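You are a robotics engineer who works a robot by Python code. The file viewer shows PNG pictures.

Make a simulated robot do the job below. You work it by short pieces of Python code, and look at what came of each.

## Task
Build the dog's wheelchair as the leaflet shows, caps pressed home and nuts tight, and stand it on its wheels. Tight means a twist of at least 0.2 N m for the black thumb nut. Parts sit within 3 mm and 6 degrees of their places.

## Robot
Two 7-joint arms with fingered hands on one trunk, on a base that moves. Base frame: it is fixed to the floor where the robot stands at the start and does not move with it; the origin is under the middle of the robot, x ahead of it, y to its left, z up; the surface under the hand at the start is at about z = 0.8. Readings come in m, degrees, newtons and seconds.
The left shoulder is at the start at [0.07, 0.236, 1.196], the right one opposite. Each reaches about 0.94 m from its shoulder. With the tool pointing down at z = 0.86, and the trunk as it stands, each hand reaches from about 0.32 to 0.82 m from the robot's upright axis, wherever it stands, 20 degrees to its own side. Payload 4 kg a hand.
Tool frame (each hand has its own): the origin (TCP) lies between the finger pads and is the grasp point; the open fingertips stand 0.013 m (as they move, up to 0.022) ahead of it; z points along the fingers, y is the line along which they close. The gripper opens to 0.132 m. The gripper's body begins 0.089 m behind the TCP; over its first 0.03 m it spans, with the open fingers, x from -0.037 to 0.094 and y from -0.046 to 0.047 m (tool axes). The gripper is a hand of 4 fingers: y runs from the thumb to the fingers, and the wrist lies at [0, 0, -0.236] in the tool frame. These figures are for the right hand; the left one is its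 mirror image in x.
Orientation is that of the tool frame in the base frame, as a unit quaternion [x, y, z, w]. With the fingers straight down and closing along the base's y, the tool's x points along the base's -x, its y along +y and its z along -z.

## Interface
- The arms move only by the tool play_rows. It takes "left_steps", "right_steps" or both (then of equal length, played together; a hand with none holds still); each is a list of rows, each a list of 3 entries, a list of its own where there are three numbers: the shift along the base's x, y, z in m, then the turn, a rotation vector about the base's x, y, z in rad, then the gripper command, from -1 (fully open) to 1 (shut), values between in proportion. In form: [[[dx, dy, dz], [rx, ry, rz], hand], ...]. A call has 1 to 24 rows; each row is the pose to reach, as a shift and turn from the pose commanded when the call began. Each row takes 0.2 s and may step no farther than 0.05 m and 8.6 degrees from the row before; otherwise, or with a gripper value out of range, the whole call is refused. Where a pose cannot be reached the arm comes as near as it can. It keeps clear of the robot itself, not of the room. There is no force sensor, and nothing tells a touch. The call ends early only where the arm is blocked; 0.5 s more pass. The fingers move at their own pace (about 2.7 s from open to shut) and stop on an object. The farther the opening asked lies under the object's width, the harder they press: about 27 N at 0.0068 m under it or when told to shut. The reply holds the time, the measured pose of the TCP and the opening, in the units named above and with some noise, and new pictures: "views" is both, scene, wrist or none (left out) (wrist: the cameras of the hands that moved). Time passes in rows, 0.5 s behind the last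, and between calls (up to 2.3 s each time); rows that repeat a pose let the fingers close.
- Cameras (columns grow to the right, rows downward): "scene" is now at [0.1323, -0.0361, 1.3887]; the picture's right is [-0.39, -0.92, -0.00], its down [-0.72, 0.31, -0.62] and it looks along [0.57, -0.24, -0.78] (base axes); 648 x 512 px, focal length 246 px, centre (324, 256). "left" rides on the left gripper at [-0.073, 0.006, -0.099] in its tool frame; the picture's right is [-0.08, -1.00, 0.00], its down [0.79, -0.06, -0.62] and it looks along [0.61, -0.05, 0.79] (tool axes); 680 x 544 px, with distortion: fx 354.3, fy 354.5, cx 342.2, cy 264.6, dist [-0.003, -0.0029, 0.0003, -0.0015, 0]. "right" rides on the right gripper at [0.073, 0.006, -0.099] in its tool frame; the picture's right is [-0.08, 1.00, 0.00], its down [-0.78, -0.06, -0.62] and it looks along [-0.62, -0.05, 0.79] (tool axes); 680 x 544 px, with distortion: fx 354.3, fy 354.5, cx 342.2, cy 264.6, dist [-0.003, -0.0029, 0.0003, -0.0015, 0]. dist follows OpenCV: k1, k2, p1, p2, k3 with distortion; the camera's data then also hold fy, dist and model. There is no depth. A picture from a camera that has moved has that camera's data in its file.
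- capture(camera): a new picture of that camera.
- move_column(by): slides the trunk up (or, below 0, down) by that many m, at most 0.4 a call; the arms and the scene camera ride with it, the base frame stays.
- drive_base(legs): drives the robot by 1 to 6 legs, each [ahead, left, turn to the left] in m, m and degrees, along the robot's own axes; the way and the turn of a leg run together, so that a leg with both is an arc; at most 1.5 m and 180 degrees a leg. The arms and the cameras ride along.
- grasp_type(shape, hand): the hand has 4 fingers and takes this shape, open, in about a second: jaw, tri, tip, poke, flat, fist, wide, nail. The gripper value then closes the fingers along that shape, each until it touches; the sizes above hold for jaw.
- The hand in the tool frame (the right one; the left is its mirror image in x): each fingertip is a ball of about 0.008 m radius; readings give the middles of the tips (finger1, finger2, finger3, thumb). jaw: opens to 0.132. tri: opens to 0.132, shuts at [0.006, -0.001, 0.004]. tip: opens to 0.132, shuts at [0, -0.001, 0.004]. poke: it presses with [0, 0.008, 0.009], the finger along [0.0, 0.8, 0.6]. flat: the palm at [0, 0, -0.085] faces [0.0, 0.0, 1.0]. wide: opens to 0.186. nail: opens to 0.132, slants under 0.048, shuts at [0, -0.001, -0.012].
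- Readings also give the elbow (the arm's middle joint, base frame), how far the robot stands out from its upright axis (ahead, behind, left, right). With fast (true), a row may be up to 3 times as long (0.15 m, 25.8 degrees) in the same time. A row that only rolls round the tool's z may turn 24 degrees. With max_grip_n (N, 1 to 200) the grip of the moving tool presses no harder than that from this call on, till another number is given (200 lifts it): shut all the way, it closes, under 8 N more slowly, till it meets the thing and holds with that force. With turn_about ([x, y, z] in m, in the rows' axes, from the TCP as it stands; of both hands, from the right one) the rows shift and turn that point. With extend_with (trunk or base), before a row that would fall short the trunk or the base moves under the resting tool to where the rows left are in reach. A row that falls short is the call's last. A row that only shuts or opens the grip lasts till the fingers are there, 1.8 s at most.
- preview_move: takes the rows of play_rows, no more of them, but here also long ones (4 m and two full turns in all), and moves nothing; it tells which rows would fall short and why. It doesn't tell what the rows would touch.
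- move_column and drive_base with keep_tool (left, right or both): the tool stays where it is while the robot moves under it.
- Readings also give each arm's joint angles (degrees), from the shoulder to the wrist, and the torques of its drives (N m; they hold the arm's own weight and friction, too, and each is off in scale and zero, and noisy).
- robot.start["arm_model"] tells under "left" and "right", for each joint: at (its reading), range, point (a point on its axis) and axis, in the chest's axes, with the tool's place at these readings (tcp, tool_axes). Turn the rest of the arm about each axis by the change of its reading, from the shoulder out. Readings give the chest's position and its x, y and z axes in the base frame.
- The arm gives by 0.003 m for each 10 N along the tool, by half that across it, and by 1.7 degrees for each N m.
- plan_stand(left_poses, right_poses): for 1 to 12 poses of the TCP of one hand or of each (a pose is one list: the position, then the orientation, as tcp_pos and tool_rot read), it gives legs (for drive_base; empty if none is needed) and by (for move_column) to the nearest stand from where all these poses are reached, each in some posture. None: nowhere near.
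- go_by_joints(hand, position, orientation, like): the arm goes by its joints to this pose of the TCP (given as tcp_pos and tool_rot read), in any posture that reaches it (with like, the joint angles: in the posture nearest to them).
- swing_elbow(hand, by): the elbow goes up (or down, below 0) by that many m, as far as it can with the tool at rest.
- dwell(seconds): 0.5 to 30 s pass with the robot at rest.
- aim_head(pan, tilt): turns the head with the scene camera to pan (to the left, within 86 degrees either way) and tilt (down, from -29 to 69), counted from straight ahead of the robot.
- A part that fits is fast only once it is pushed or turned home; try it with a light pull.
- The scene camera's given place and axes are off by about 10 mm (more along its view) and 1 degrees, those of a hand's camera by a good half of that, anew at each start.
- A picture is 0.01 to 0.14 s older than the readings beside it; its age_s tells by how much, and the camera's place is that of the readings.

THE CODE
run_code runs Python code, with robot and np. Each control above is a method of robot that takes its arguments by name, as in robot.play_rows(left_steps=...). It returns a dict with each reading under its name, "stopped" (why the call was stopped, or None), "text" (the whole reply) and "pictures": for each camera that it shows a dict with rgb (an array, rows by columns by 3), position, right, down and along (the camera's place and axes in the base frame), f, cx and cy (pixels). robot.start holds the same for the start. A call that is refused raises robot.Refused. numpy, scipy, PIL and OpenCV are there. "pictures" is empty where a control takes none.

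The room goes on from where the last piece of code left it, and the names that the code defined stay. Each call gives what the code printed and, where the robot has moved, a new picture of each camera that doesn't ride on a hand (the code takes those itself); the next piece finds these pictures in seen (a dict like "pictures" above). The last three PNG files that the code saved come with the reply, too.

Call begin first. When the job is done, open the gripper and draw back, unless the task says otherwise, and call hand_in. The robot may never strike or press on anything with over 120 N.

Request:
begin()

```text
The code runs in /workdir/runs/start0.
time: 0.0
left_tcp_pos: [0.4847, -0.0033, 1.1478]
left_tool_rot: [0.0, 1.0, 0.0, -0.001]
left_gripper_width: 0.1318
left_shape: jaw
left_fingertips: [[-0.0224, 0.0743, 0.0055], [-0.0009, 0.0732, 0.0052], [0.0224, 0.0747, 0.0051], [0.0009, -0.0758, 0.0034]]
left_joint angles: [135.9, 6.7, -106.0, 87.2, -83.7, 45.8, -103.6]
left_joint torques: [16.14, 3.89, 5.81, -5.51, -0.16, 0.05, 0.12]
left_elbow: [0.3182, 0.2475, 1.4371]
right_tcp_pos: [0.3859, -0.5499, 1.0911]
right_tool_rot: [0.001, 1.0, 0.001, -0.001]
right_gripper_width: 0.132
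right_shape: jaw
right_fingertips: [[0.0239, 0.0739, 0.0051], [0.0001, 0.0738, 0.0053], [-0.0237, 0.0734, 0.0048], [0.0005, -0.0752, 0.0039]]
right_joint angles: [2.6, 125.8, -1.4, 101.0, -83.9, 35.3, 11.7]
right_joint torques: [8.12, 15.67, 6.7, -5.38, -0.09, 0.03, 0.07]
right_elbow: [0.0932, -0.518, 1.3967]
trunk travel left (down, up): [-0.675, 0.265]
robot x, y, heading: [-0.0038, 0.001, -0.1]
stands out: [0.586, 0.288, 0.312, 0.637]
chest position: [0.0042, -0.0025, 1.1958]
chest axes: [[1.0, 0.0, -0.0028], [0.0, 1.0, 0.0019], [0.0028, -0.0019, 1.0]]
head pan, tilt: [-23.1, 51.2]
at 0 s; pictures: scene
```

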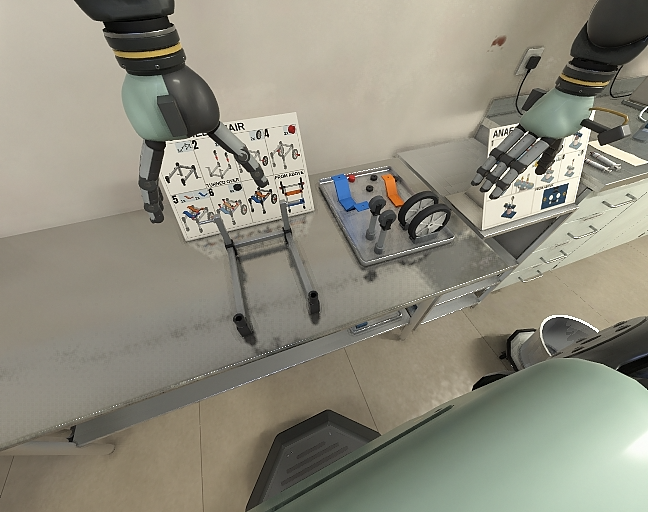

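```python
from PIL import Image
import cv2, json, os
print(robot.start.keys())
print(json.dumps(robot.start['arm_model'],default=str))
def save(p,name,scale=1,crop=None):
    im=Image.fromarray(np.asarray(p['rgb']).astype(np.uint8))
    if crop: im=im.crop(crop)
    if scale!=1: im=im.resize((int(im.width*scale),int(im.height*scale)),Image.LANCZOS)
    im.save(name)
r=robot.capture(camera='left'); L=r['pictures']['left']; save(L,'l.png',1.5)
r=robot.capture(camera='right'); R=r['pictures']['right']; save(R,'r.png',1.5)
print({k:v for k,v in L.items() if k!='rgb'})
print(r.keys())
save(robot.start['pictures']['scene'],'s.png',3,(140,90,480,370))
print(os.getcwd())
```

```text
dict_keys(['stopped', 'text', 'time', 'left_tcp_pos', 'left_tool_rot', 'left_gripper_width', 'left_shape', 'left_fingertips', 'left_joint angles', 'left_joint torques', 'left_elbow', 'right_tcp_pos', 'right_tool_rot', 'right_gripper_width', 'right_shape', 'right_fingertips', 'right_joint angles', 'right_joint torques', 'right_elbow', 'trunk travel left (down, up)', 'robot x, y, heading', 'stands out', 'chest position', 'chest axes', 'head pan, tilt', 'pictures', 'arm_model'])
{"left": {"at": [135.89, 6.75, -106.02, 87.16, -83.66, 45.79, -103.59], "range": [[-66.0, 170.0], [-23.0, 147.0], [-147.0, 147.0], [2.0, 144.0], [-84.0, 84.0], [-115.0, 115.0], [-172.0, 172.0]], "point": [[0.0667, 0.1645, 0.0002], [0.0667, 0.2377, 0.0], [0.1385, 0.2501, 0.0745], [0.3148, 0.249, 0.2449], [0.4231, -0.0112, 0.2471], [0.478, 0.0018, 0.1925], [0.4782, 0.0017, 0.1375]], "axis": [[0.0, -1.0, 0.0019], [-0.72, 0.0013, 0.694], [-0.6892, -0.1188, -0.7148], [0.6695, 0.2728, -0.6909], [-0.6746, -0.166, -0.7193], [-0.235, 0.972, -0.0039], [-0.0044, 0.0029, 1.0]], "slides": [false, false, false, false, false, false, false], "tcp":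 [0.479, 0.0011, -0.0438], "tool_axes": [[-1.0, 0.0, -0.0044], [0.0, 1.0, -0.0029], [0.0044, -0.0029, -1.0]]}, "right": {"at": [2.65, 125.85, -1.39, 101.01, -83.86, 35.33, 11.69], "range": [[-66.0, 170.0], [-23.0, 147.0], [-147.0, 147.0], [2.0, 144.0], [-84.0, 84.0], [-115.0, 115.0], [-172.0, 172.0]], "point": [[0.0667, -0.16, 0.0008], [0.0667, -0.2333, 0.0009], [0.0637, -0.3176, 0.062], [0.0881, -0.5149, 0.2055], [0.3696, -0.5005, 0.2005], [0.3791, -0.5451, 0.1366], [0.3794, -0.5453, 0.0816]], "axis": [[0.0, -1.0, 0.0019], [-0.9988, -0.0001, -0.0489], [-0.0287, -0.8095, 0.5864], [-0.0154, 0.5869, 0.8095], [0.1627, -0.7973, 0.5812], [0.9792, 0.2026, 0.0039], [0.0045, -0.0028, -1.0]], "slides": [false, false, false, false, false, false, false], "tcp": [0.3802, -0.5458, -0.0998], "tool_axes": [[-1.0, 0.0, -0.0045], [0.0, 1.0, -0.0028], [0.0045, -0.0028, -1.0]]}}
{'position': array([0.5584, 0.0023, 1.2474]), 'right': array([ 0.0768, -0.9971,  0.001 ]), 'down': array([-0.7851, -0.0599,  0.6166]), 'along': array([-0.6147, -0.0481, -0.7873]), 'f': 354.3, 'cx': 342.2, 'cy': 264.6, 'fy': 354.5, 'dist': array([-0.003 , -0.0029,  0.0003, -0.0015,  0.    ]), 'model': 'radial', 'age_s': 0.037}
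dict_keys(['stopped', 'text', 'taken', 'pictures'])
/workdir/runs/start0
at 0 s; pictures: l.png, r.png, s.png
```

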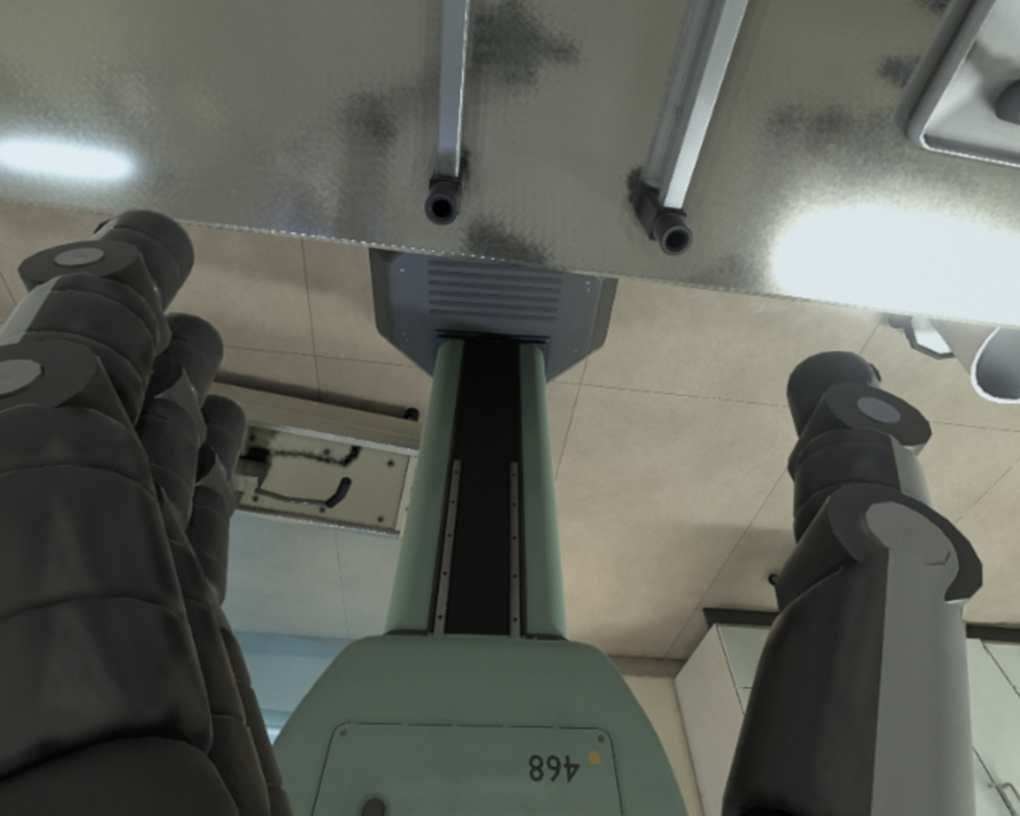

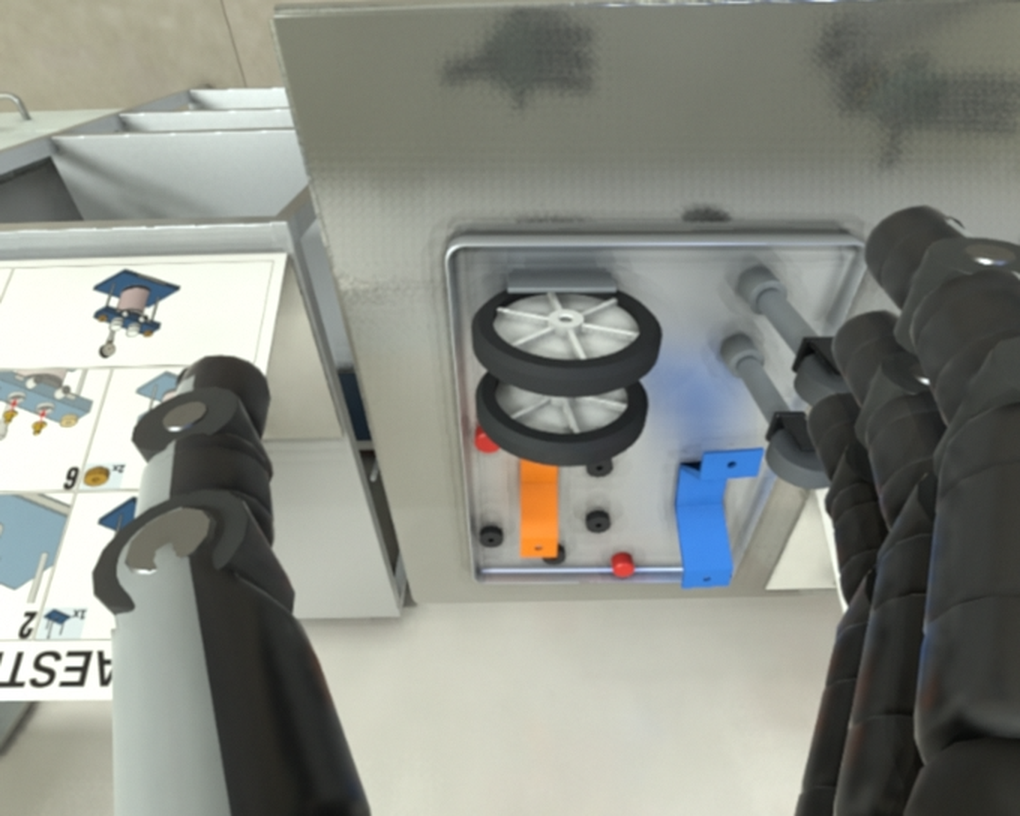

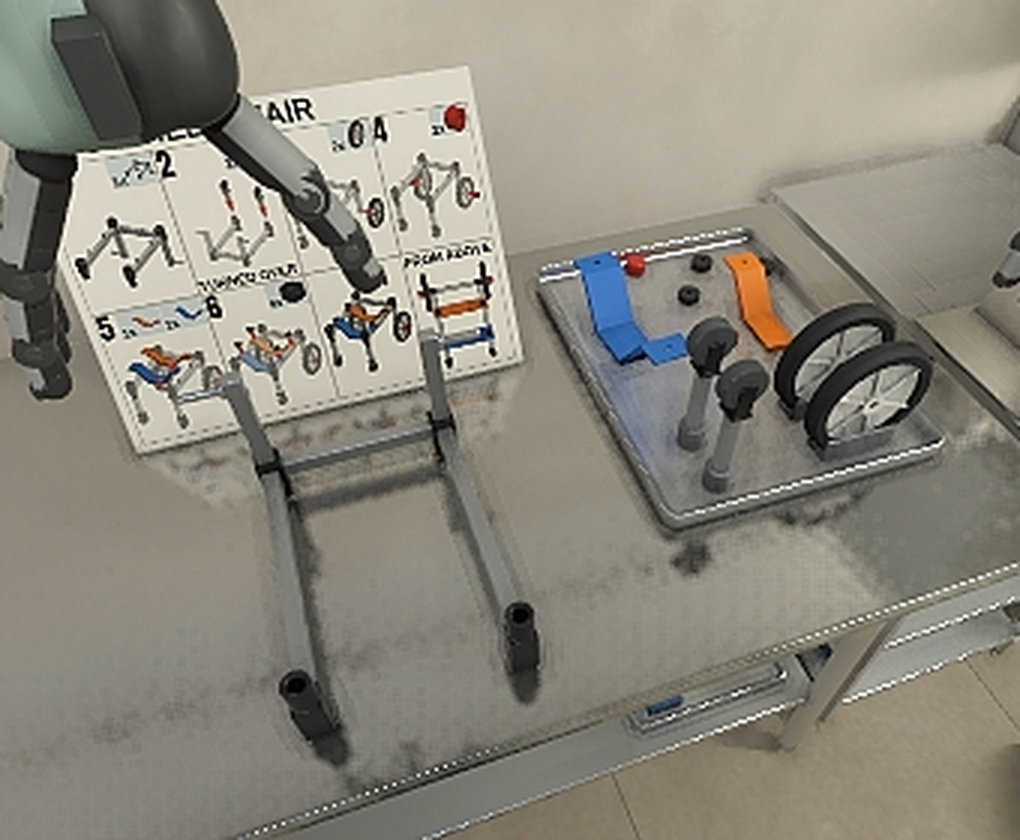

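```python
lib = r'''
import numpy as np, cv2
from PIL import Image, ImageDraw
from scipy.spatial.transform import Rotation as Rot, Slerp
np.set_printoptions(precision=4,suppress=True,linewidth=160)
A=lambda *a: np.array(a if len(a)>1 else a[0],float)
def unit(v): v=np.asarray(v,float); return v/np.linalg.norm(v)
def save(p,name,scale=1,crop=None,rot=0,gamma=1):
    a=np.asarray(p['rgb'] if isinstance(p,dict) else p).astype(np.uint8)
    if gamma!=1: a=(255*(a/255.)**gamma).astype(np.uint8)
    im=Image.fromarray(a)
    if crop: im=im.crop(crop)
    if scale!=1: im=im.resize((int(im.width*scale),int(im.height*scale)),Image.BICUBIC)
    if rot: im=im.rotate(rot,expand=True)
    im.save(name)
def Kd(p):
    K=np.array([[p['f'],0,p['cx']],[0,p.get('fy',p['f']),p['cy']],[0,0,1.]])
    d=np.asarray(p.get('dist',np.zeros(5)),float)
    return K,d
def camR(p):
    M=np.array([p['right'],p['down'],p['along']]).T
    u,s,vt=np.linalg.svd(M); return u@vt
def ray(p,u,v):
    K,d=Kd(p)
    n=cv2.undistortPoints(np.array([[[u,v]]],float),K,d)[0,0]
    return np.asarray(p['position'],float),unit(camR(p)@A(n[0],n[1],1))
def onz(p,u,v,z):
    o,d=ray(p,u,v); return o+d*(z-o[2])/d[2]
def proj(p,X):
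    K,d=Kd(p); X=np.atleast_2d(np.asarray(X,float))
    Xc=(X-p['position'])@camR(p)
    uv=cv2.projectPoints(Xc,np.zeros(3),np.zeros(3),K,d)[0][:,0]
    return uv if len(uv)>1 else uv[0]
def tri(obs):
    M=np.zeros((3,3));b=np.zeros(3)
    for p,u,v in obs:
        o,d=ray(p,u,v);P=np.eye(3)-np.outer(d,d);M+=P;b+=P@o
    X=np.linalg.solve(M,b)
    return X,[np.round(proj(p,X)-A(u,v),1) for p,u,v in obs]
def Rxz(x,z):
    z=unit(z);x=unit(np.asarray(x,float)-np.dot(x,z)*z);return Rot.from_matrix(np.array([x,np.cross(z,x),z]).T)
def Ryz(y,z):
    z=unit(z);y=unit(np.asarray(y,float)-np.dot(y,z)*z);return Rot.from_matrix(np.array([np.cross(y,z),y,z]).T)
def Rz(a): return Rot.from_euler('z',a,degrees=True)
def Ry(a): return Rot.from_euler('y',a,degrees=True)
def Rx(a): return Rot.from_euler('x',a,degrees=True)
DOWN=Rot.from_quat([0,1,0,0])
'''
open('lib.py','w').write(lib); exec(lib)
S=robot.start['pictures']['scene']
for n,(u,v) in dict(leafBL=(186,241),leafBR=(314,211),frFL=(251,343),frFR=(315,322),trayFL=(365,266),trayFR=(454,239),trayBL=(320,183),trayBR=(390,168),edge1=(0,449),edge2=(517,266),back=(0,238),back2=(395,158)).items():
    print(n,onz(S,u,v,0.8))
print(robot.start['text'])
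```

```text
leafBL [0.7959 0.164  0.8   ]
leafBR [ 0.7683 -0.2683  0.8   ]
frFL [0.3885 0.0444 0.8   ]
frFR [ 0.3775 -0.1158  0.8   ]
trayFL [ 0.4818 -0.3171  0.8   ]
trayFR [ 0.4637 -0.635   0.8   ]
trayBL [ 0.9153 -0.3526  0.8   ]
trayBR [ 0.8968 -0.6695  0.8   ]
edge1 [0.3766 0.5237 0.8   ]
edge2 [ 0.3047 -0.7313  0.8   ]
back [1.048 0.72  0.8  ]
back2 [ 0.9565 -0.734   0.8   ]
time: 0.0
left_tcp_pos: [0.4847, -0.0033, 1.1478]
left_tool_rot: [0.0, 1.0, 0.0, -0.001]
left_gripper_width: 0.1318
left_shape: jaw
left_fingertips: [[-0.0224, 0.0743, 0.0055], [-0.0009, 0.0732, 0.0052], [0.0224, 0.0747, 0.0051], [0.0009, -0.0758, 0.0034]]
left_joint angles: [135.9, 6.7, -106.0, 87.2, -83.7, 45.8, -103.6]
left_joint torques: [16.14, 3.89, 5.81, -5.51, -0.16, 0.05, 0.12]
left_elbow: [0.3182, 0.2475, 1.4371]
right_tcp_pos: [0.3859, -0.5499, 1.0911]
right_tool_rot: [0.001, 1.0, 0.001, -0.001]
right_gripper_width: 0.132
right_shape: jaw
right_fingertips: [[0.0239, 0.0739, 0.0051], [0.0001, 0.0738, 0.0053], [-0.0237, 0.0734, 0.0048], [0.0005, -0.0752, 0.0039]]
right_joint angles: [2.6, 125.8, -1.4, 101.0, -83.9, 35.3, 11.7]
right_joint torques: [8.12, 15.67, 6.7, -5.38, -0.09, 0.03, 0.07]
right_elbow: [0.0932, -0.518, 1.3967]
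trunk travel left (down, up): [-0.675, 0.265]
robot x, y, heading: [-0.0038, 0.001, -0.1]
stands out: [0.586, 0.288, 0.312, 0.637]
chest position: [0.0042, -0.0025, 1.1958]
chest axes: [[1.0, 0.0, -0.0028], [0.0, 1.0, 0.0019], [0.0028, -0.0019, 1.0]]
head pan, tilt: [-23.1, 51.2]
at 0 s; pictures: none, as the robot has not moved
```

```python
lib2 = r'''
ST={}
CMD={}
GRIP={'left':-1.,'right':-1.}
def upd(r):
    for k,v in r.items():
        if k not in('pictures',): ST[k]=v
    return r
def meas(h): return np.array(ST[h+'_tcp_pos'],float),Rot.from_quat(ST[h+'_tool_rot'])
def sync(h=None):
    for k in ([h] if h else ['left','right']): CMD[k]=meas(k)
def show(h):
    p,R=meas(h);c,Rc=CMD[h]
    print(h,'p',p,'err mm',np.round((p-c)*1000,1),'rot err',np.round((R*Rc.inv()).as_rotvec(degrees=True),1),'w',ST[h+'_gripper_width'],'q',ST[h+'_joint angles'],'stop',ST.get('stopped'))
def w2g(w,full=0.132): return float(np.clip(1-2*w/full,-1,1))
def path(p0,R0,p1,R1,step,astep,n=None):
    d=np.linalg.norm(p1-p0);rv=(R1*R0.inv()).as_rotvec();a=np.degrees(np.linalg.norm(rv))
    n=n or max(1,int(np.ceil(d/step-1e-6)),int(np.ceil(a/astep-1e-6)))
    return [(p0+(p1-p0)*i/n,Rot.from_rotvec(rv*i/n)*R0) for i in range(1,n+1)]
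def play(seq,views='none',**kw):
    """seq: dict hand-> list of (p,R,g)"""
    n=len(next(iter(seq.values())));r=None
    i=0
    while i<n:
        j=min(n,i+24)
        # keep turn within 170 deg of call start
        for h,s in seq.items():
            for k in range(i,j):
                if (s[k][1]*CMD[h][1].inv()).magnitude()>2.9: j=min(j,k);break
        args={}
        for h,s in seq.items():
            p0,R0=CMD[h]
            args[h+'_steps']=[[[float(x) for x in (p-p0)],[float(x) for x in (R*R0.inv()).as_rotvec()],float(g)] for p,R,g in s[i:j]]
        r=upd(robot.play_rows(**args,views=(views if j==n else 'none'),**kw))
        for h,s in seq.items():
            CMD[h]=(np.array(s[j-1][0]),s[j-1][1]);GRIP[h]=s[j-1][2]
        if r['stopped']:
            print('STOPPED',r['stopped']); 
            for h in seq: show(h); sync(h)
            return r
        i=j
    return r
def move(h,p=None,R=None,g=None,d=None,step=0.03,astep=7,hold=0,n=None,quiet=False,views='none',**kw):
    p0,R0=CMD[h]
    p1=p0 if p is None else np.array(p,float)
    if d is not None: p1=p1+np.array(d,float)
    R1=R0 if R is None else R
    g=GRIP[h] if g is None else g
    s=[(a,b,g) for a,b in path(p0,R0,p1,R1,step,astep,n)]
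    s+= [s[-1]]*hold
    r=play({h:s},views=views,**kw)
    if not quiet: show(h)
    return r
def prev(h,poses):
    p0,R0=CMD[h]
    r=robot.preview_move(**{h+'_steps':[[[float(x) for x in (np.array(p)-p0)],[float(x) for x in (R*R0.inv()).as_rotvec()],GRIP[h]] for p,R in poses]})
    print(r['text']); return r
def cap(c):
    return robot.capture(camera=c)['pictures'][c]
CAMP={'left':A(-0.073,0.006,-0.099),'right':A(0.073,0.006,-0.099)}
CAMA={'left':unit(A(0.61,-0.05,0.79)),'right':unit(A(-0.62,-0.05,0.79))}
AM=robot.start['arm_model']
def chest():
    return np.array(ST['chest position'],float),np.array(ST['chest axes'],float)
def fk(h,q,full=False):
    m=AM[h];P=np.array(m['point'],float);Ax=np.array(m['axis'],float);dq=np.radians(np.array(q)-np.array(m['at']))
    Rm=np.eye(3);t=np.zeros(3);pts=[];axs=[]
    for i in range(7):
        a=Ax[i]/np.linalg.norm(Ax[i])
        pts.append(Rm@P[i]+t);axs.append(Rm@a)
        Ri=cv2.Rodrigues(a*dq[i])[0];ti=P[i]-Ri@P[i]
        t=Rm@ti+t;Rm=Rm@Ri
    p=Rm@np.array(m['tcp'])+t;T=Rm@np.array(m['tool_axes']).T
    c,C=chest()
    if full: return c+C.T@p,C.T@T,c+np.array(pts)@C,np.array(axs)@C
    return c+C.T@p,C.T@T
'''
open('lib2.py','w').write(lib2); exec(lib2)
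upd(robot.start); sync()
print(fk('left',ST['left_joint angles']))
p,R=CMD['left']
prev('left',[(p,Rz(60)*R),(p,Rz(120)*R),(p,Rz(170)*R),(A(0.60,-0.03,1.10),Ry(-25)*Rz(180)*R)])
```

```text
(array([ 0.4826, -0.0014,  1.1505]), array([[-1.    ,  0.001 ,  0.0013],
       [ 0.001 ,  1.    ,  0.0003],
       [-0.0013,  0.0003, -1.    ]]))
every row is in reach
left fingertips at the last pose, as now bent (base frame): [[0.581, -0.103, 1.087], [0.601, -0.103, 1.097], [0.622, -0.103, 1.107], [0.601, 0.047, 1.098]]
at 0 s; pictures: scene
```

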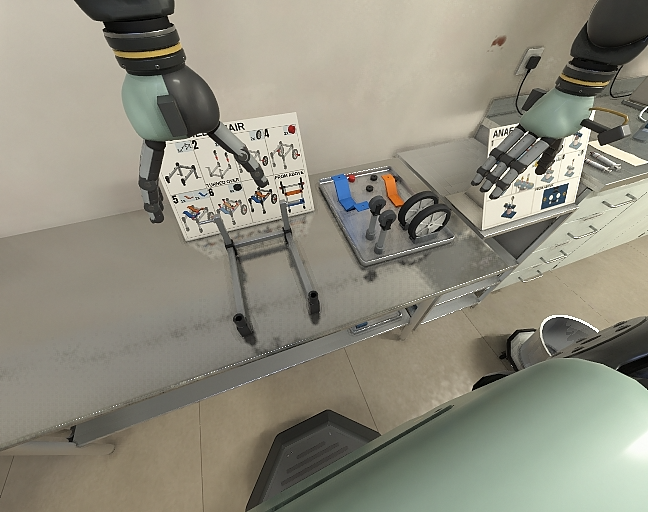

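```python
move('left',R=Rz(90)*DOWN,astep=12)
move('left',R=Rz(179)*DOWN,astep=12)
RL=Ry(-20)*Rz(180)*DOWN
move('left',p=A(0.62,-0.04,1.06),R=RL)
L=cap('left'); save(L,'l.png',2,rot=180)
```

```text
left p [ 0.4842 -0.0019  1.1485] err mm [-0.5  1.4  0.7] rot err [ 0.3 -0.   0.2] w 0.1318 q [142.8, 5.4, -115.3, 90.5, -71.4, 52.1, -8.2] stop None
left p [ 0.4846 -0.0034  1.1497] err mm [-0.1 -0.1  1.9] rot err [ 0.2 -0.1  0.2] w 0.1318 q [142.8, 5.5, -115.2, 90.5, -71.5, 52.0, 80.9] stop None
left p [ 0.6212 -0.0388  1.0647] err mm [1.2 1.2 4.7] rot err [-0.1  0.1 -0.1] w 0.1318 q [131.1, -1.9, -121.4, 82.5, -60.3, 25.0, 85.0] stop None
at 7 s; pictures: scene, l.png
```

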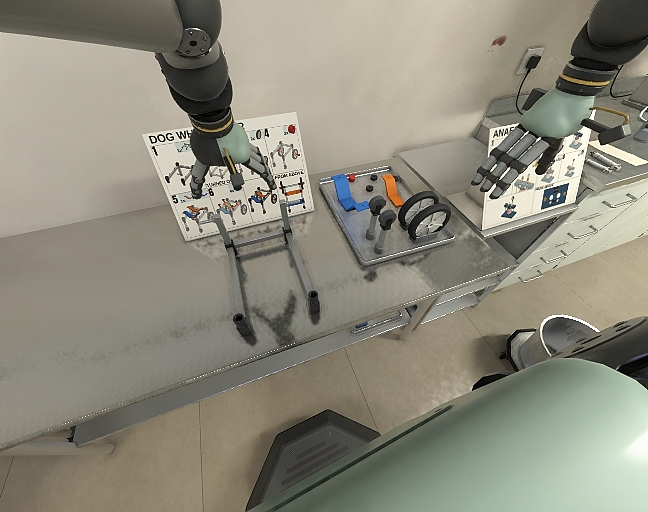

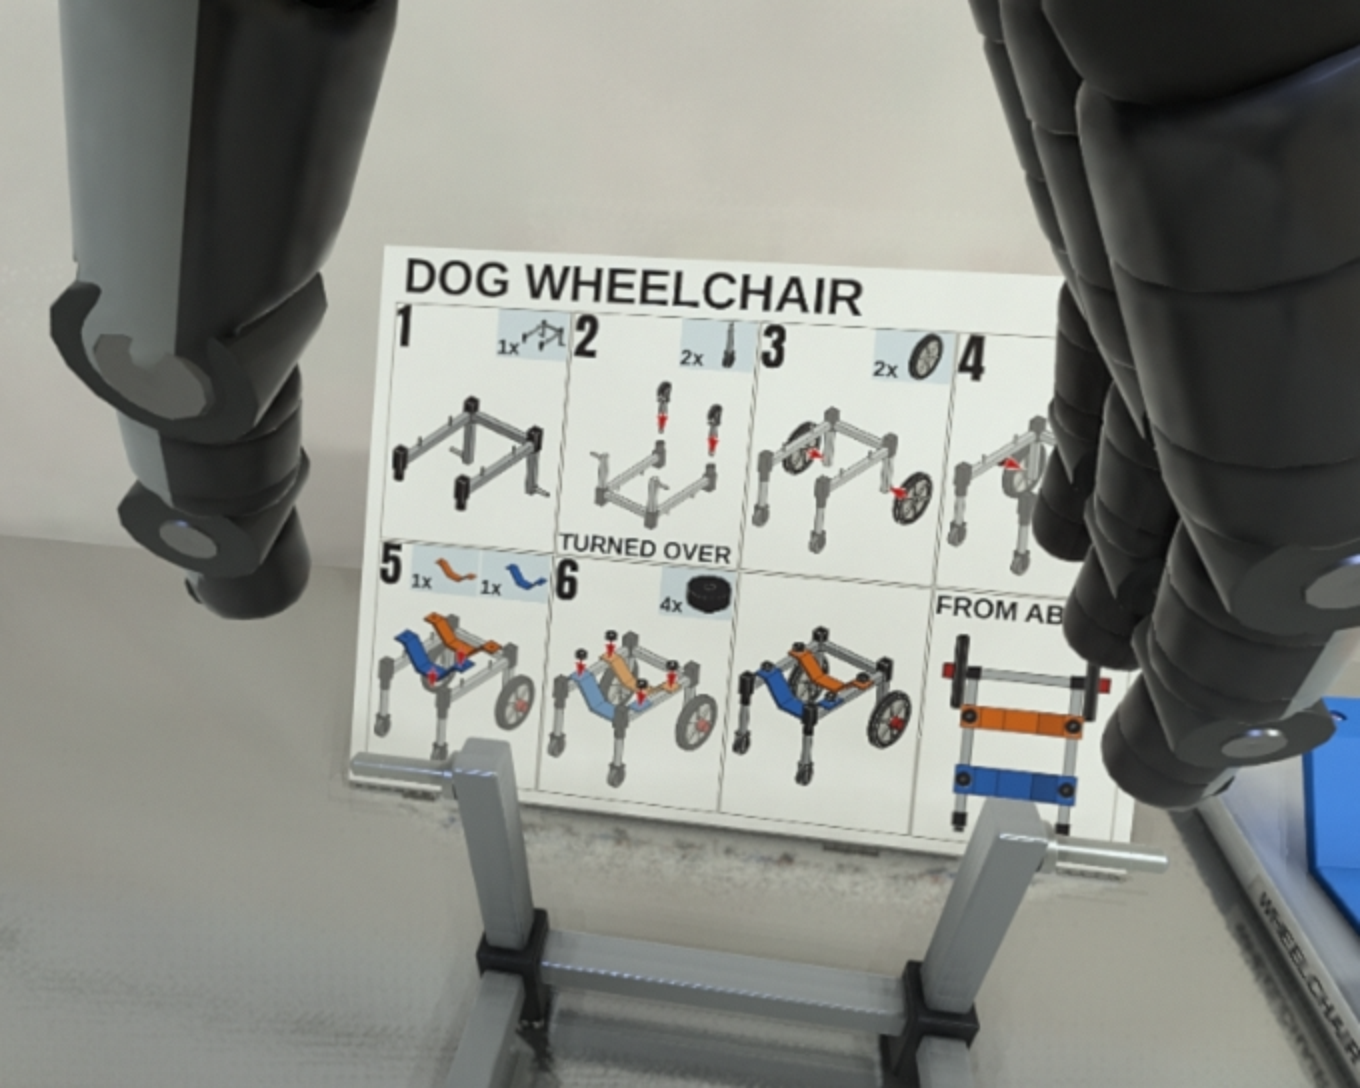

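```python
def un(u,v,s=2): return (680-u/s-0.5,544-v/s-0.5)
L0=L
print('TL',tri([(S,141,134),(L,*un(385,246))]))
print('BL',tri([(S,186,241),(L,*un(349,781))]))
print('BR',tri([(S,314,211),(L,*un(1130,870))]))
print('legL top',tri([(S,216.5,216),(L,*un(485,755))]))
print('legR top',tri([(S,283,203),(L,*un(1013,815))]))
```

```text
TL (array([0.9868, 0.1665, 1.0569]), [array([-0.3,  0.8]), array([-1.3,  1.4])])
BL (array([0.789 , 0.1591, 0.7991]), [array([1.9, 1.2]), array([2.8, 4.7])])
BR (array([ 0.7443, -0.26  ,  0.8238]), [array([ 0.1, -0.4]), array([ 0.8, -1.2])])
legL top (array([0.6828, 0.0289, 0.9495]), [array([2.1, 1.1]), array([5.3, 6.4])])
legR top (array([ 0.6639, -0.1416,  0.9557]), [array([ 0. , -0.1]), array([ 0.2, -0.3])])
at 7 s; pictures: none, as the robot has not moved
```

```python
RL=Ry(-22)*Rz(180)*DOWN
move('left',p=A(0.76,0.04,1.03),R=RL)
L1=cap('left'); save(L1,'l1.png',3,(130,60,600,480),rot=180)
move('left',p=A(0.745,-0.13,1.03),R=RL)
L2=cap('left'); save(L2,'l2.png',3,(100,60,570,480),rot=180)
```

```text
left p [0.7565 0.0414 1.0331] err mm [-3.5  1.4  3.1] rot err [ 0.2  0.1 -0.3] w 0.1318 q [117.0, -2.5, -128.3, 53.2, -60.3, 26.2, 60.9] stop None
left p [ 0.7506 -0.0588  1.0324] err mm [ 5.6 71.2  2.4] rot err [ 0.2  0.1 -0.1] w 0.1318 q [111.0, -21.8, -134.0, 28.4, -64.7, 36.8, 59.0] stop None
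at 10 s; pictures: scene, l1.png, l2.png
```

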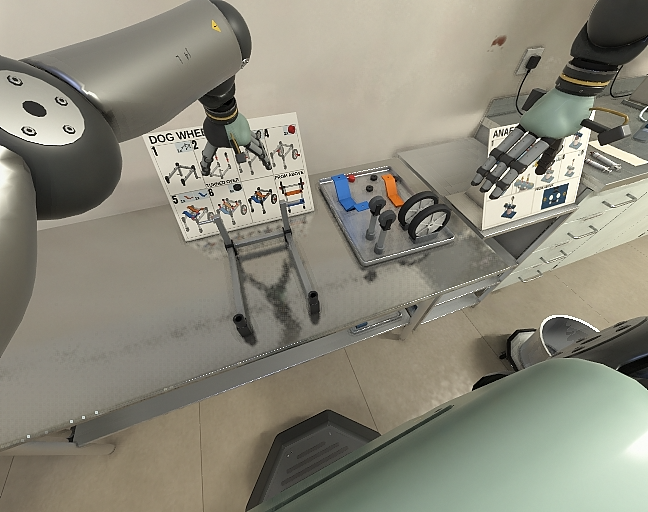

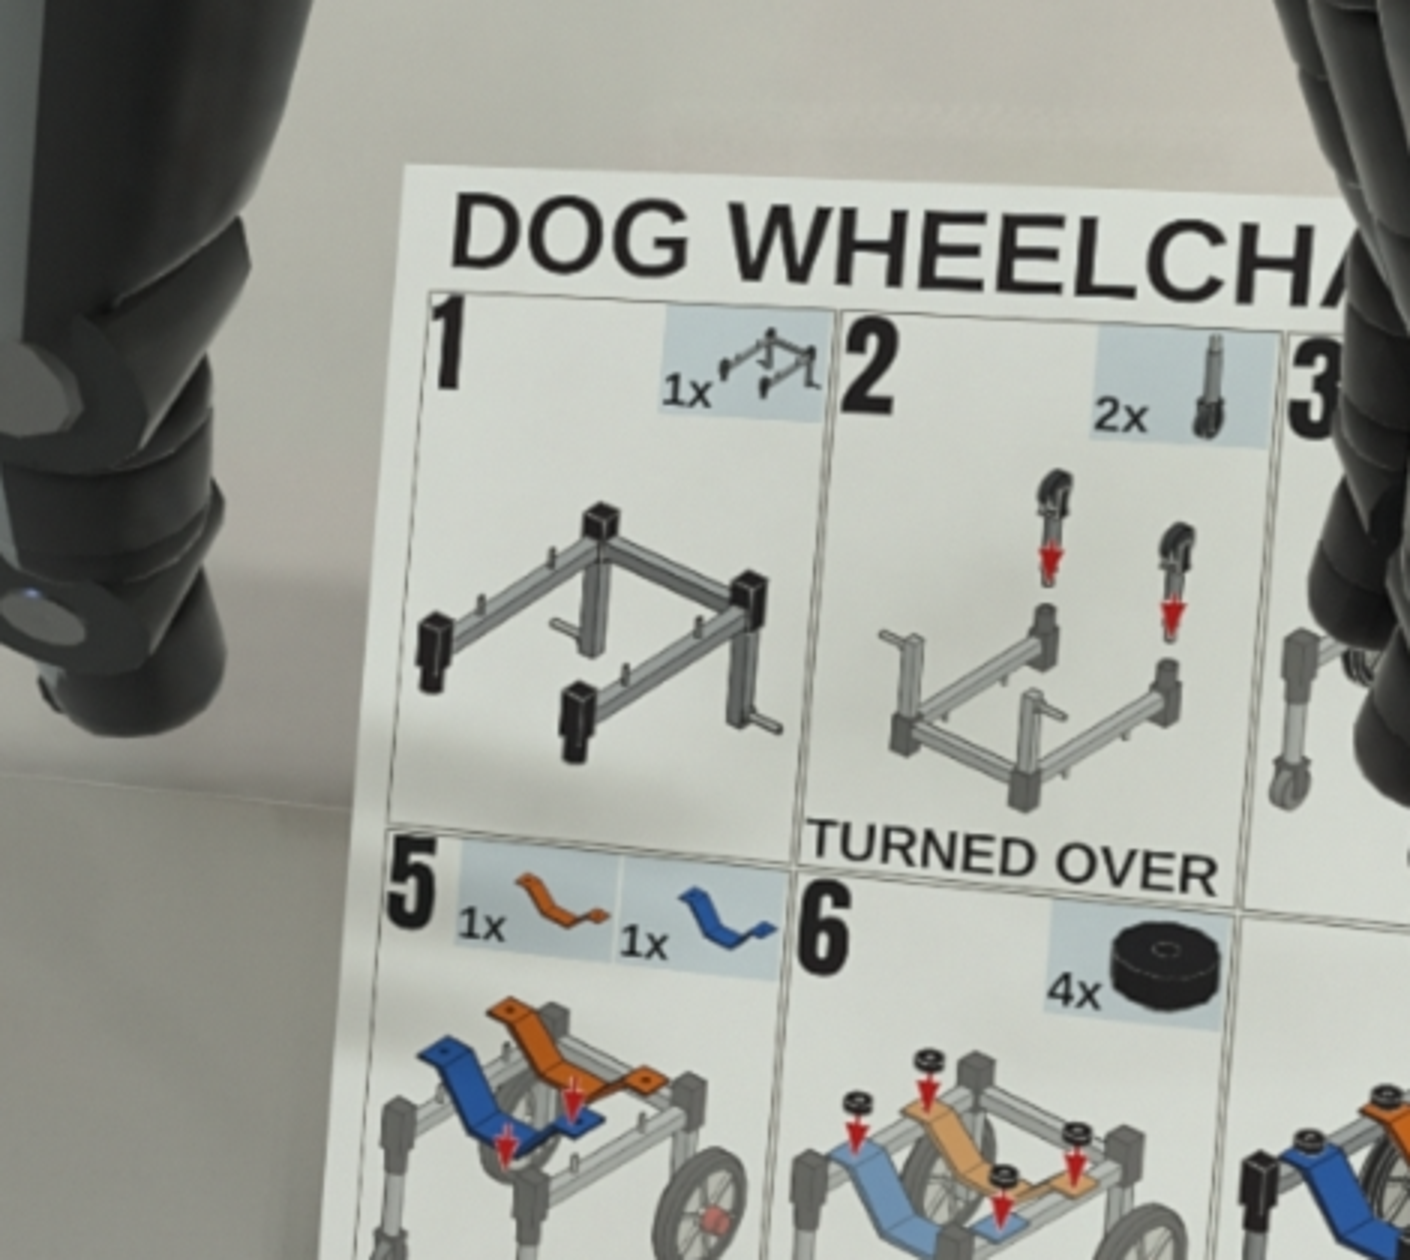

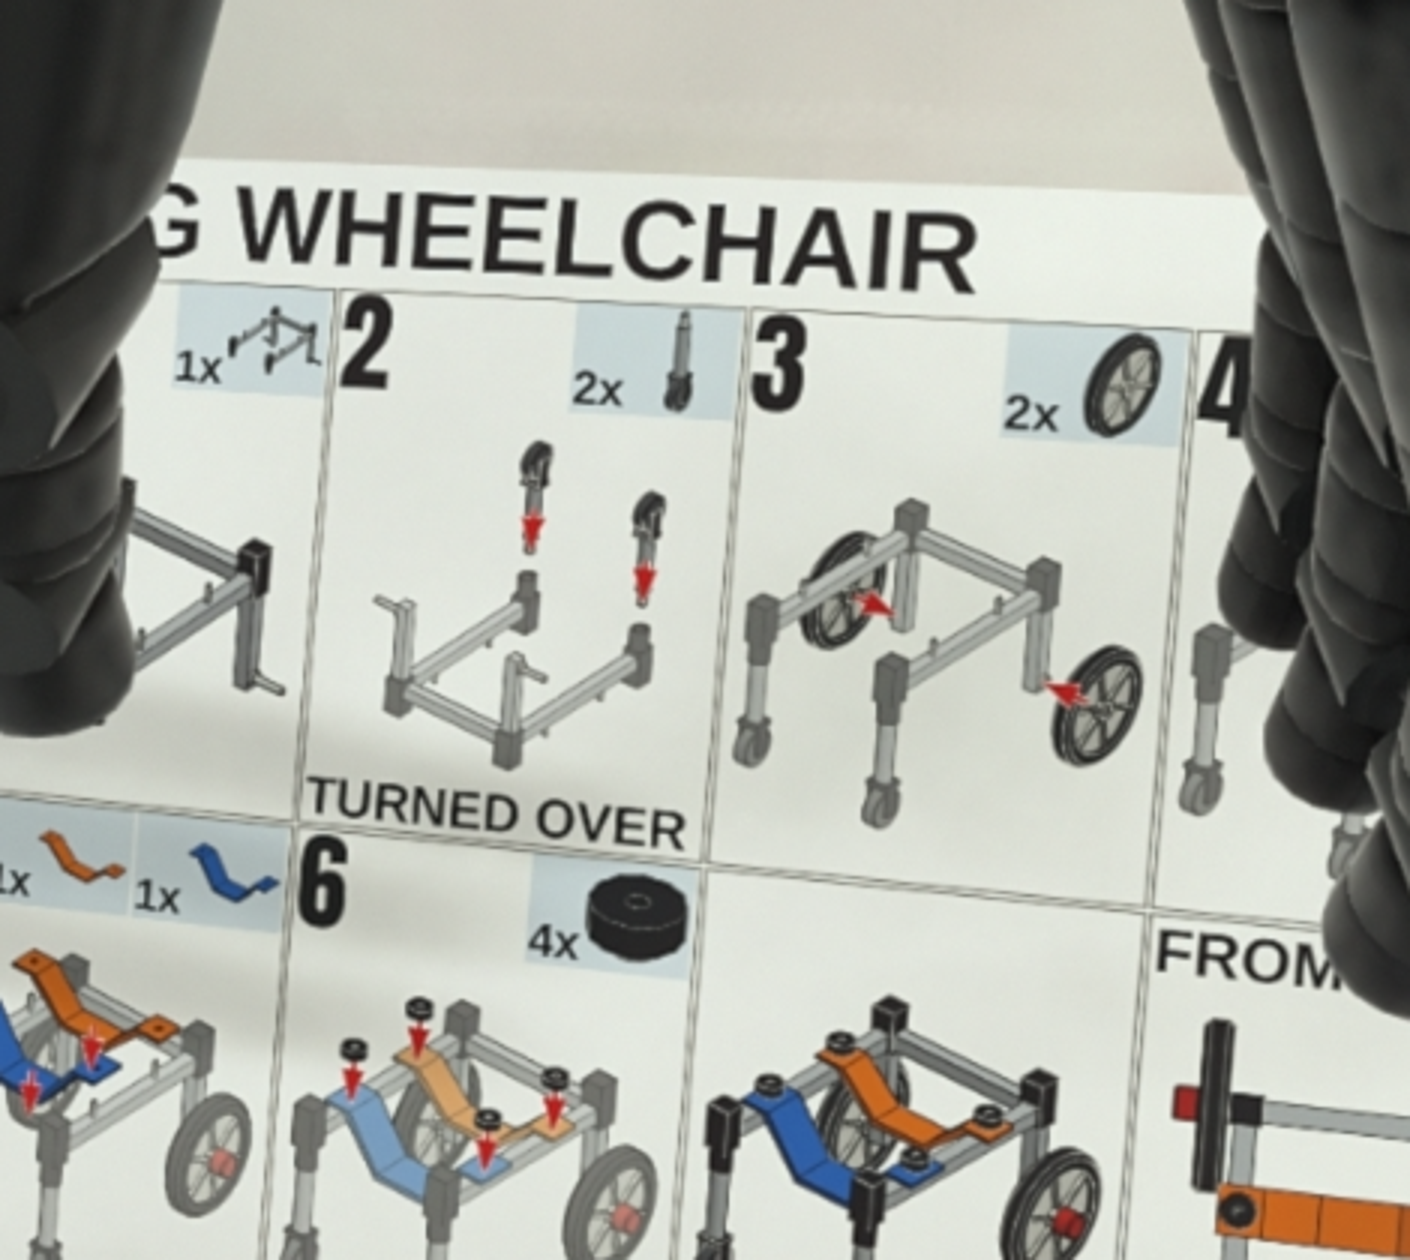

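```python
print(ST['text']); print(ST.keys())
sync('left')
move('left',p=A(0.72,-0.05,1.03),R=Rz(-22)*RL)
print(ST['text'][:300])
L3=cap('left'); save(L3,'l1.png',3,(100,40,570,480),rot=180)
```

```text
time: 10.4
left_tcp_pos: [0.7506, -0.0588, 1.0324]
left_tool_rot: [0.982, -0.001, 0.19, -0.002]
left_gripper_width: 0.1318
left_shape: jaw
left_fingertips: [[-0.0224, 0.0743, 0.0055], [-0.0009, 0.0732, 0.0052], [0.0224, 0.0747, 0.0051], [0.0009, -0.0758, 0.0034]]
left_joint angles: [111.0, -21.8, -134.0, 28.4, -64.7, 36.8, 59.0]
left_joint torques: [22.16, 4.06, 1.16, -7.01, 0.27, -0.14, 0.17]
left_elbow: [0.3708, 0.0875, 1.2858]
left hand out of reach, approached as far as the arm can: row 4 (row 4: the arm would meet the robot's body; short by 0.013 m and 0.0 degrees)
right_tcp_pos: [0.3861, -0.5497, 1.0912]
right_tool_rot: [0.001, 1.0, 0.001, -0.001]
right_gripper_width: 0.132
right_shape: jaw
right_fingertips: [[0.0239, 0.0739, 0.0051], [0.0001, 0.0738, 0.0053], [-0.0237, 0.0734, 0.0048], [0.0005, -0.0752, 0.0039]]
right_joint angles: [2.7, 125.8, -1.4, 101.1, -83.9, 35.4, 11.8]
right_joint torques: [8.26, 15.72, 6.74, -5.07, -0.1, 0.04, 0.07]
right_elbow: [0.0946, -0.517, 1.3983]
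left joints allow a turn about the tool's z of: [250.0, -10.0]
trunk travel left (down, up): [-0.675, 0.265]
robot x, y, heading: [-0.0038, 0.001, -0.1]
stands out: [0.785, 0.288, 0.308, 0.637]
chest position: [0.0052, -0.0032, 1.1954]
chest axes: [[1.0, 0.0, -0.0033], [0.0001, 1.0, 0.0022], [0.0033, -0.0022, 1.0]]
head pan, tilt: [-23.1, 51.2]
dict_keys(['stopped', 'text', 'time', 'left_tcp_pos', 'left_tool_rot', 'left_gripper_width', 'left_shape', 'left_fingertips', 'left_joint angles', 'left_joint torques', 'left_elbow', 'right_tcp_pos', 'right_tool_rot', 'right_gripper_width', 'right_shape', 'right_fingertips', 'right_joint angles', 'right_joint torques', 'right_elbow', 'trunk travel left (down, up)', 'robot x, y, heading', 'stands out', 'chest position', 'chest axes', 'head pan, tilt', 'arm_model', "left joints allow a turn about the tool's z of", 'left hand out of reach, approached as far as the arm can'])
left p [ 0.7212 -0.0488  1.0304] err mm [1.2 1.2 0.4] rot err [-0.2  0.1  0. ] w 0.1318 q [116.3, -3.6, -120.3, 57.8, -57.9, 24.2, 47.0] stop None
time: 12.3
left_tcp_pos: [0.7212, -0.0488, 1.0304]
left_tool_rot: [0.964, -0.187, 0.187, 0.038]
left_gripper_width: 0.1318
left_shape: jaw
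left_fingertips: [[-0.0224, 0.0743, 0.0055], [-0.0009, 0.0732, 0.0052], [0.0224, 0.0747, 0.0051], [0.0009, -0.0758, 0.0034]]
left_joint angles: [116.3, -3.6, -12
at 12 s; pictures: scene, l1.png
```

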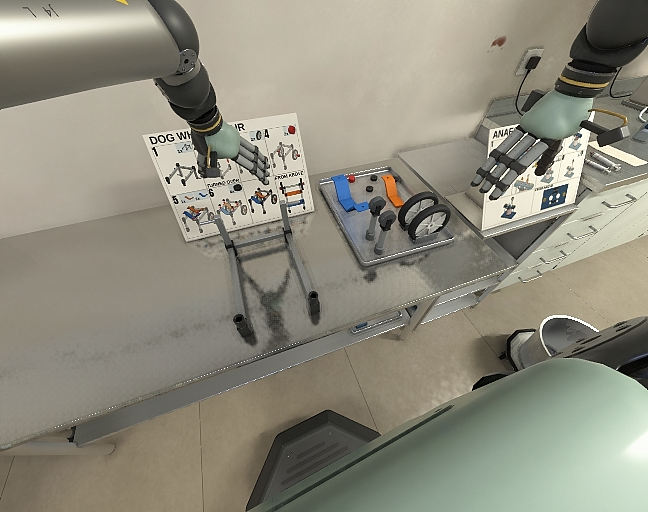

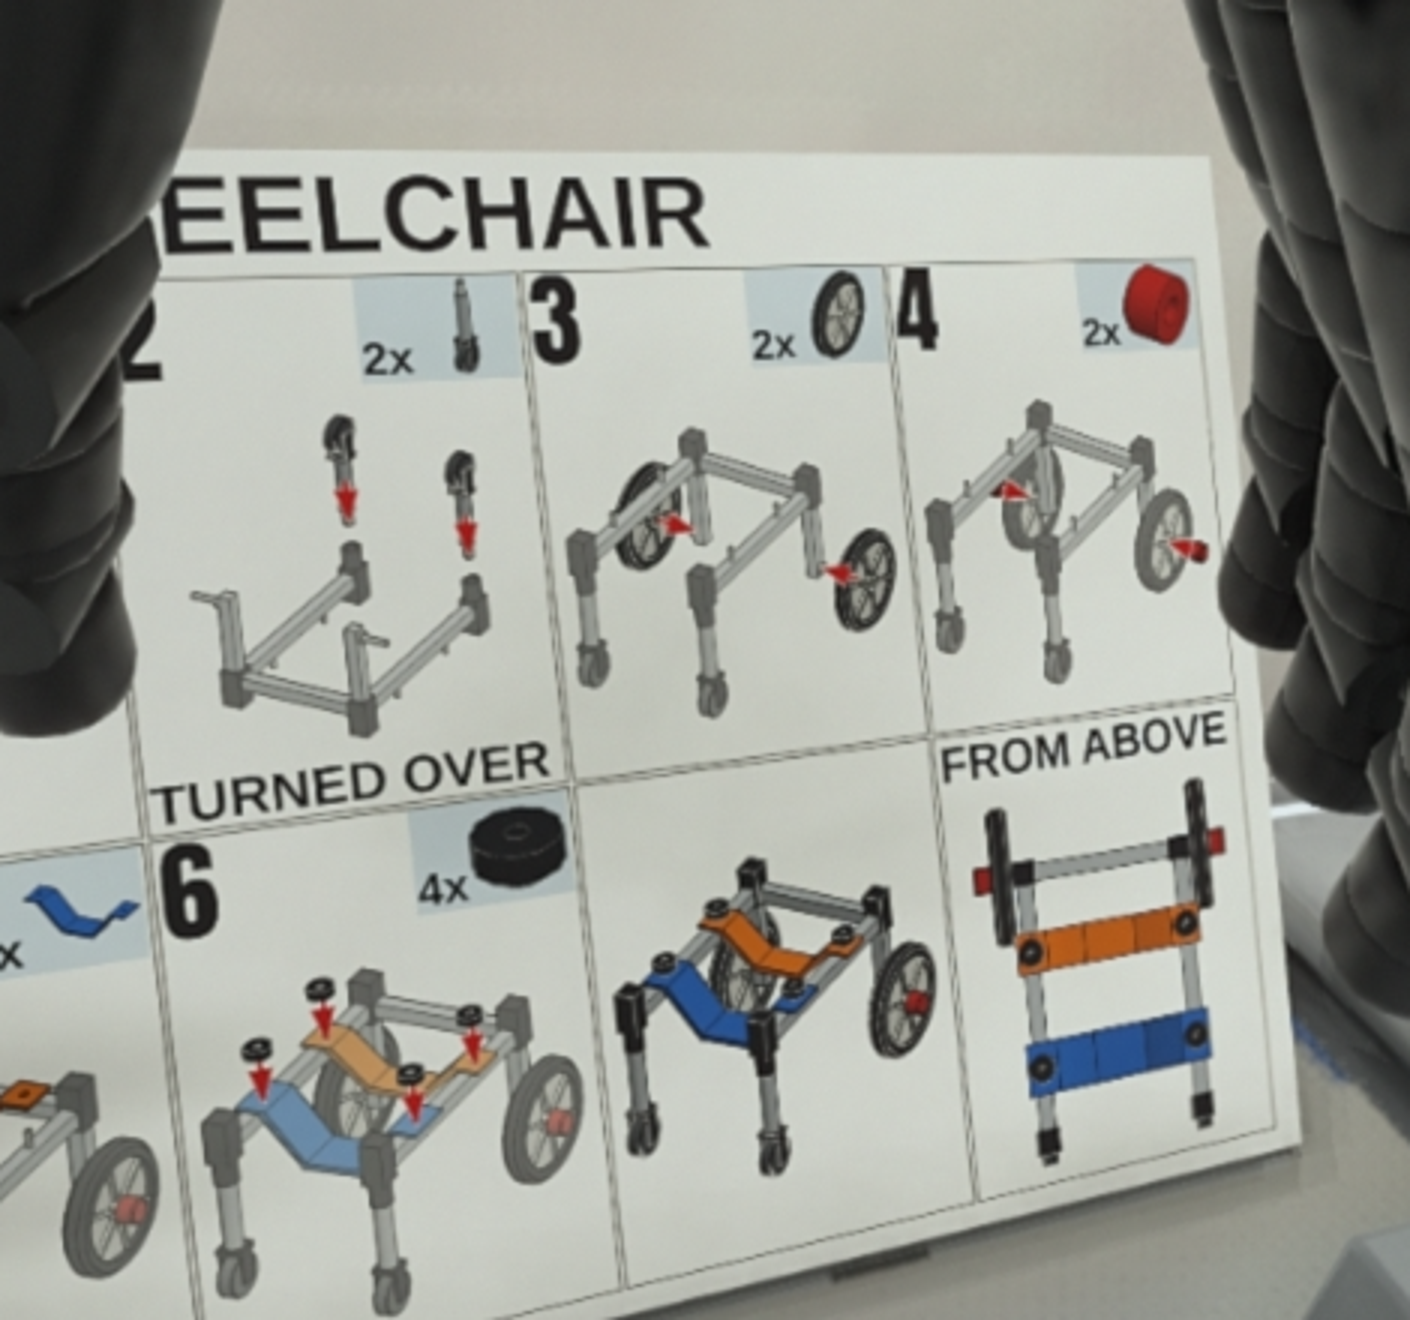

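```python
lib3 = r'''
def upd(r):
    for k in [k for k in ST if 'out of reach' in k or 'allow a turn' in k]: del ST[k]
    for k,v in r.items():
        if k not in('pictures',): ST[k]=v
    return r
KNOWN=('time','_tcp_pos','_tool_rot','_gripper_width','_shape','_fingertips','_joint angles','_joint torques','_elbow','trunk travel','robot x, y','stands out','chest ','head pan','joints allow')
def extra(r): return [l for l in r['text'].split('\n') if not any(k in l.split(':')[0] for k in KNOWN)]
class Short(Exception): pass
def play(seq,views='none',soft=False,**kw):
    n=len(next(iter(seq.values())));r=None
    i=0
    while i<n:
        j=min(n,i+24)
        for h,s in seq.items():
            for k in range(i,j):
                if (s[k][1]*CMD[h][1].inv()).magnitude()>2.9: j=min(j,k);break
        args={}
        for h,s in seq.items():
            p0,R0=CMD[h]
            args[h+'_steps']=[[[float(x) for x in (p-p0)],[float(x) for x in (R*R0.inv()).as_rotvec()],float(g)] for p,R,g in s[i:j]]
        r=upd(robot.play_rows(**args,views=(views if j==n else 'none'),**kw))
        for h,s in seq.items():
            CMD[h]=(np.array(s[j-1][0]),s[j-1][1]);GRIP[h]=s[j-1][2]
        ex=extra(r)
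        if ex: print('NOTE',ex)
        if r['stopped'] or any('out of reach' in e for e in ex):
            print('STOPPED',r['stopped']); 
            for h in seq: show(h); sync(h)
            if soft: return r
            raise Short()
        i=j
    return r
PICS={}
def shot(c,name):
    p=dict(cap(c)); p['cam']=c
    if c!='scene': p['tcp']=meas(c); p['tips']=ST[c+'_fingertips']
    PICS[name]=p; return p
def look(h,target,R,dist):
    """TCP pose with orientation R so that the camera sees target in the middle at dist"""
    return np.array(target,float)-R.apply(CAMA[h])*dist-R.apply(CAMP[h])
def mont(names,out,cols=2,scale=1,rot=180,crop=None,gamma=1):
    ims=[]
    for n in names:
        a=np.asarray(PICS[n]['rgb']).astype(np.uint8)
        if gamma!=1: a=(255*(a/255.)**gamma).astype(np.uint8)
        im=Image.fromarray(a)
        if crop: im=im.crop(crop)
        im=im.resize((int(im.width*scale),int(im.height*scale)),Image.BICUBIC)
        if rot: im=im.rotate(rot,expand=True)
        ImageDraw.Draw(im).text((5,5),n,fill=(255,255,0))
        ims.append(im)
    w,hh=ims[0].size;rows=(len(ims)+cols-1)//cols
    M=Image.new('RGB',(w*cols,hh*rows))
    for i,im in enumerate(ims): M.paste(im,((i%cols)*w,(i//cols)*hh))
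    M.save(out)
'''
open('lib3.py','w').write(lib3); exec(lib3)
for n,p in dict(L0=L0,L1=L1,L2=L2,L3=L3).items():
    PICS[n]=dict(p); PICS[n]['cam']='left'
FW=Rz(180)*DOWN
move('left',p=A(0.55,-0.03,1.05),R=Ry(-10)*FW); shot('left','a1')
move('left',p=A(0.45,-0.03,1.05),R=Ry(12)*FW); shot('left','a2')
move('left',p=A(0.45,0.12,1.05),R=Rz(-50)*FW); shot('left','a3')
move('left',p=A(0.55,0.14,1.03),R=Rz(-95)*FW); shot('left','a4')
mont(['a1','a2','a3','a4'],'m.png')
```

```text
left p [ 0.5486 -0.0277  1.05  ] err mm [-1.4  2.3  0. ] rot err [-0.2  0.  -0. ] w 0.1318 q [128.0, 3.6, -112.5, 89.7, -69.3, 28.0, 85.8] stop None
left p [ 0.4489 -0.03    1.0499] err mm [-1.1  0.  -0.1] rot err [ 0.  -0.2  0.3] w 0.1318 q [128.2, 3.8, -111.6, 91.9, -70.5, 49.1, 87.4] stop None
left p [0.4502 0.1189 1.0511] err mm [ 0.2 -1.1  1.1] rot err [-0.2  0.4 -0.1] w 0.1318 q [140.6, 26.1, -122.2, 117.3, -62.8, 36.6, 37.2] stop None
left p [0.55   0.1415 1.0304] err mm [0.  1.5 0.4] rot err [0.3 0.2 0.1] w 0.1318 q [132.8, 20.5, -128.5, 96.7, -64.7, 37.0, -24.1] stop None
at 20 s; pictures: scene, m.png
```

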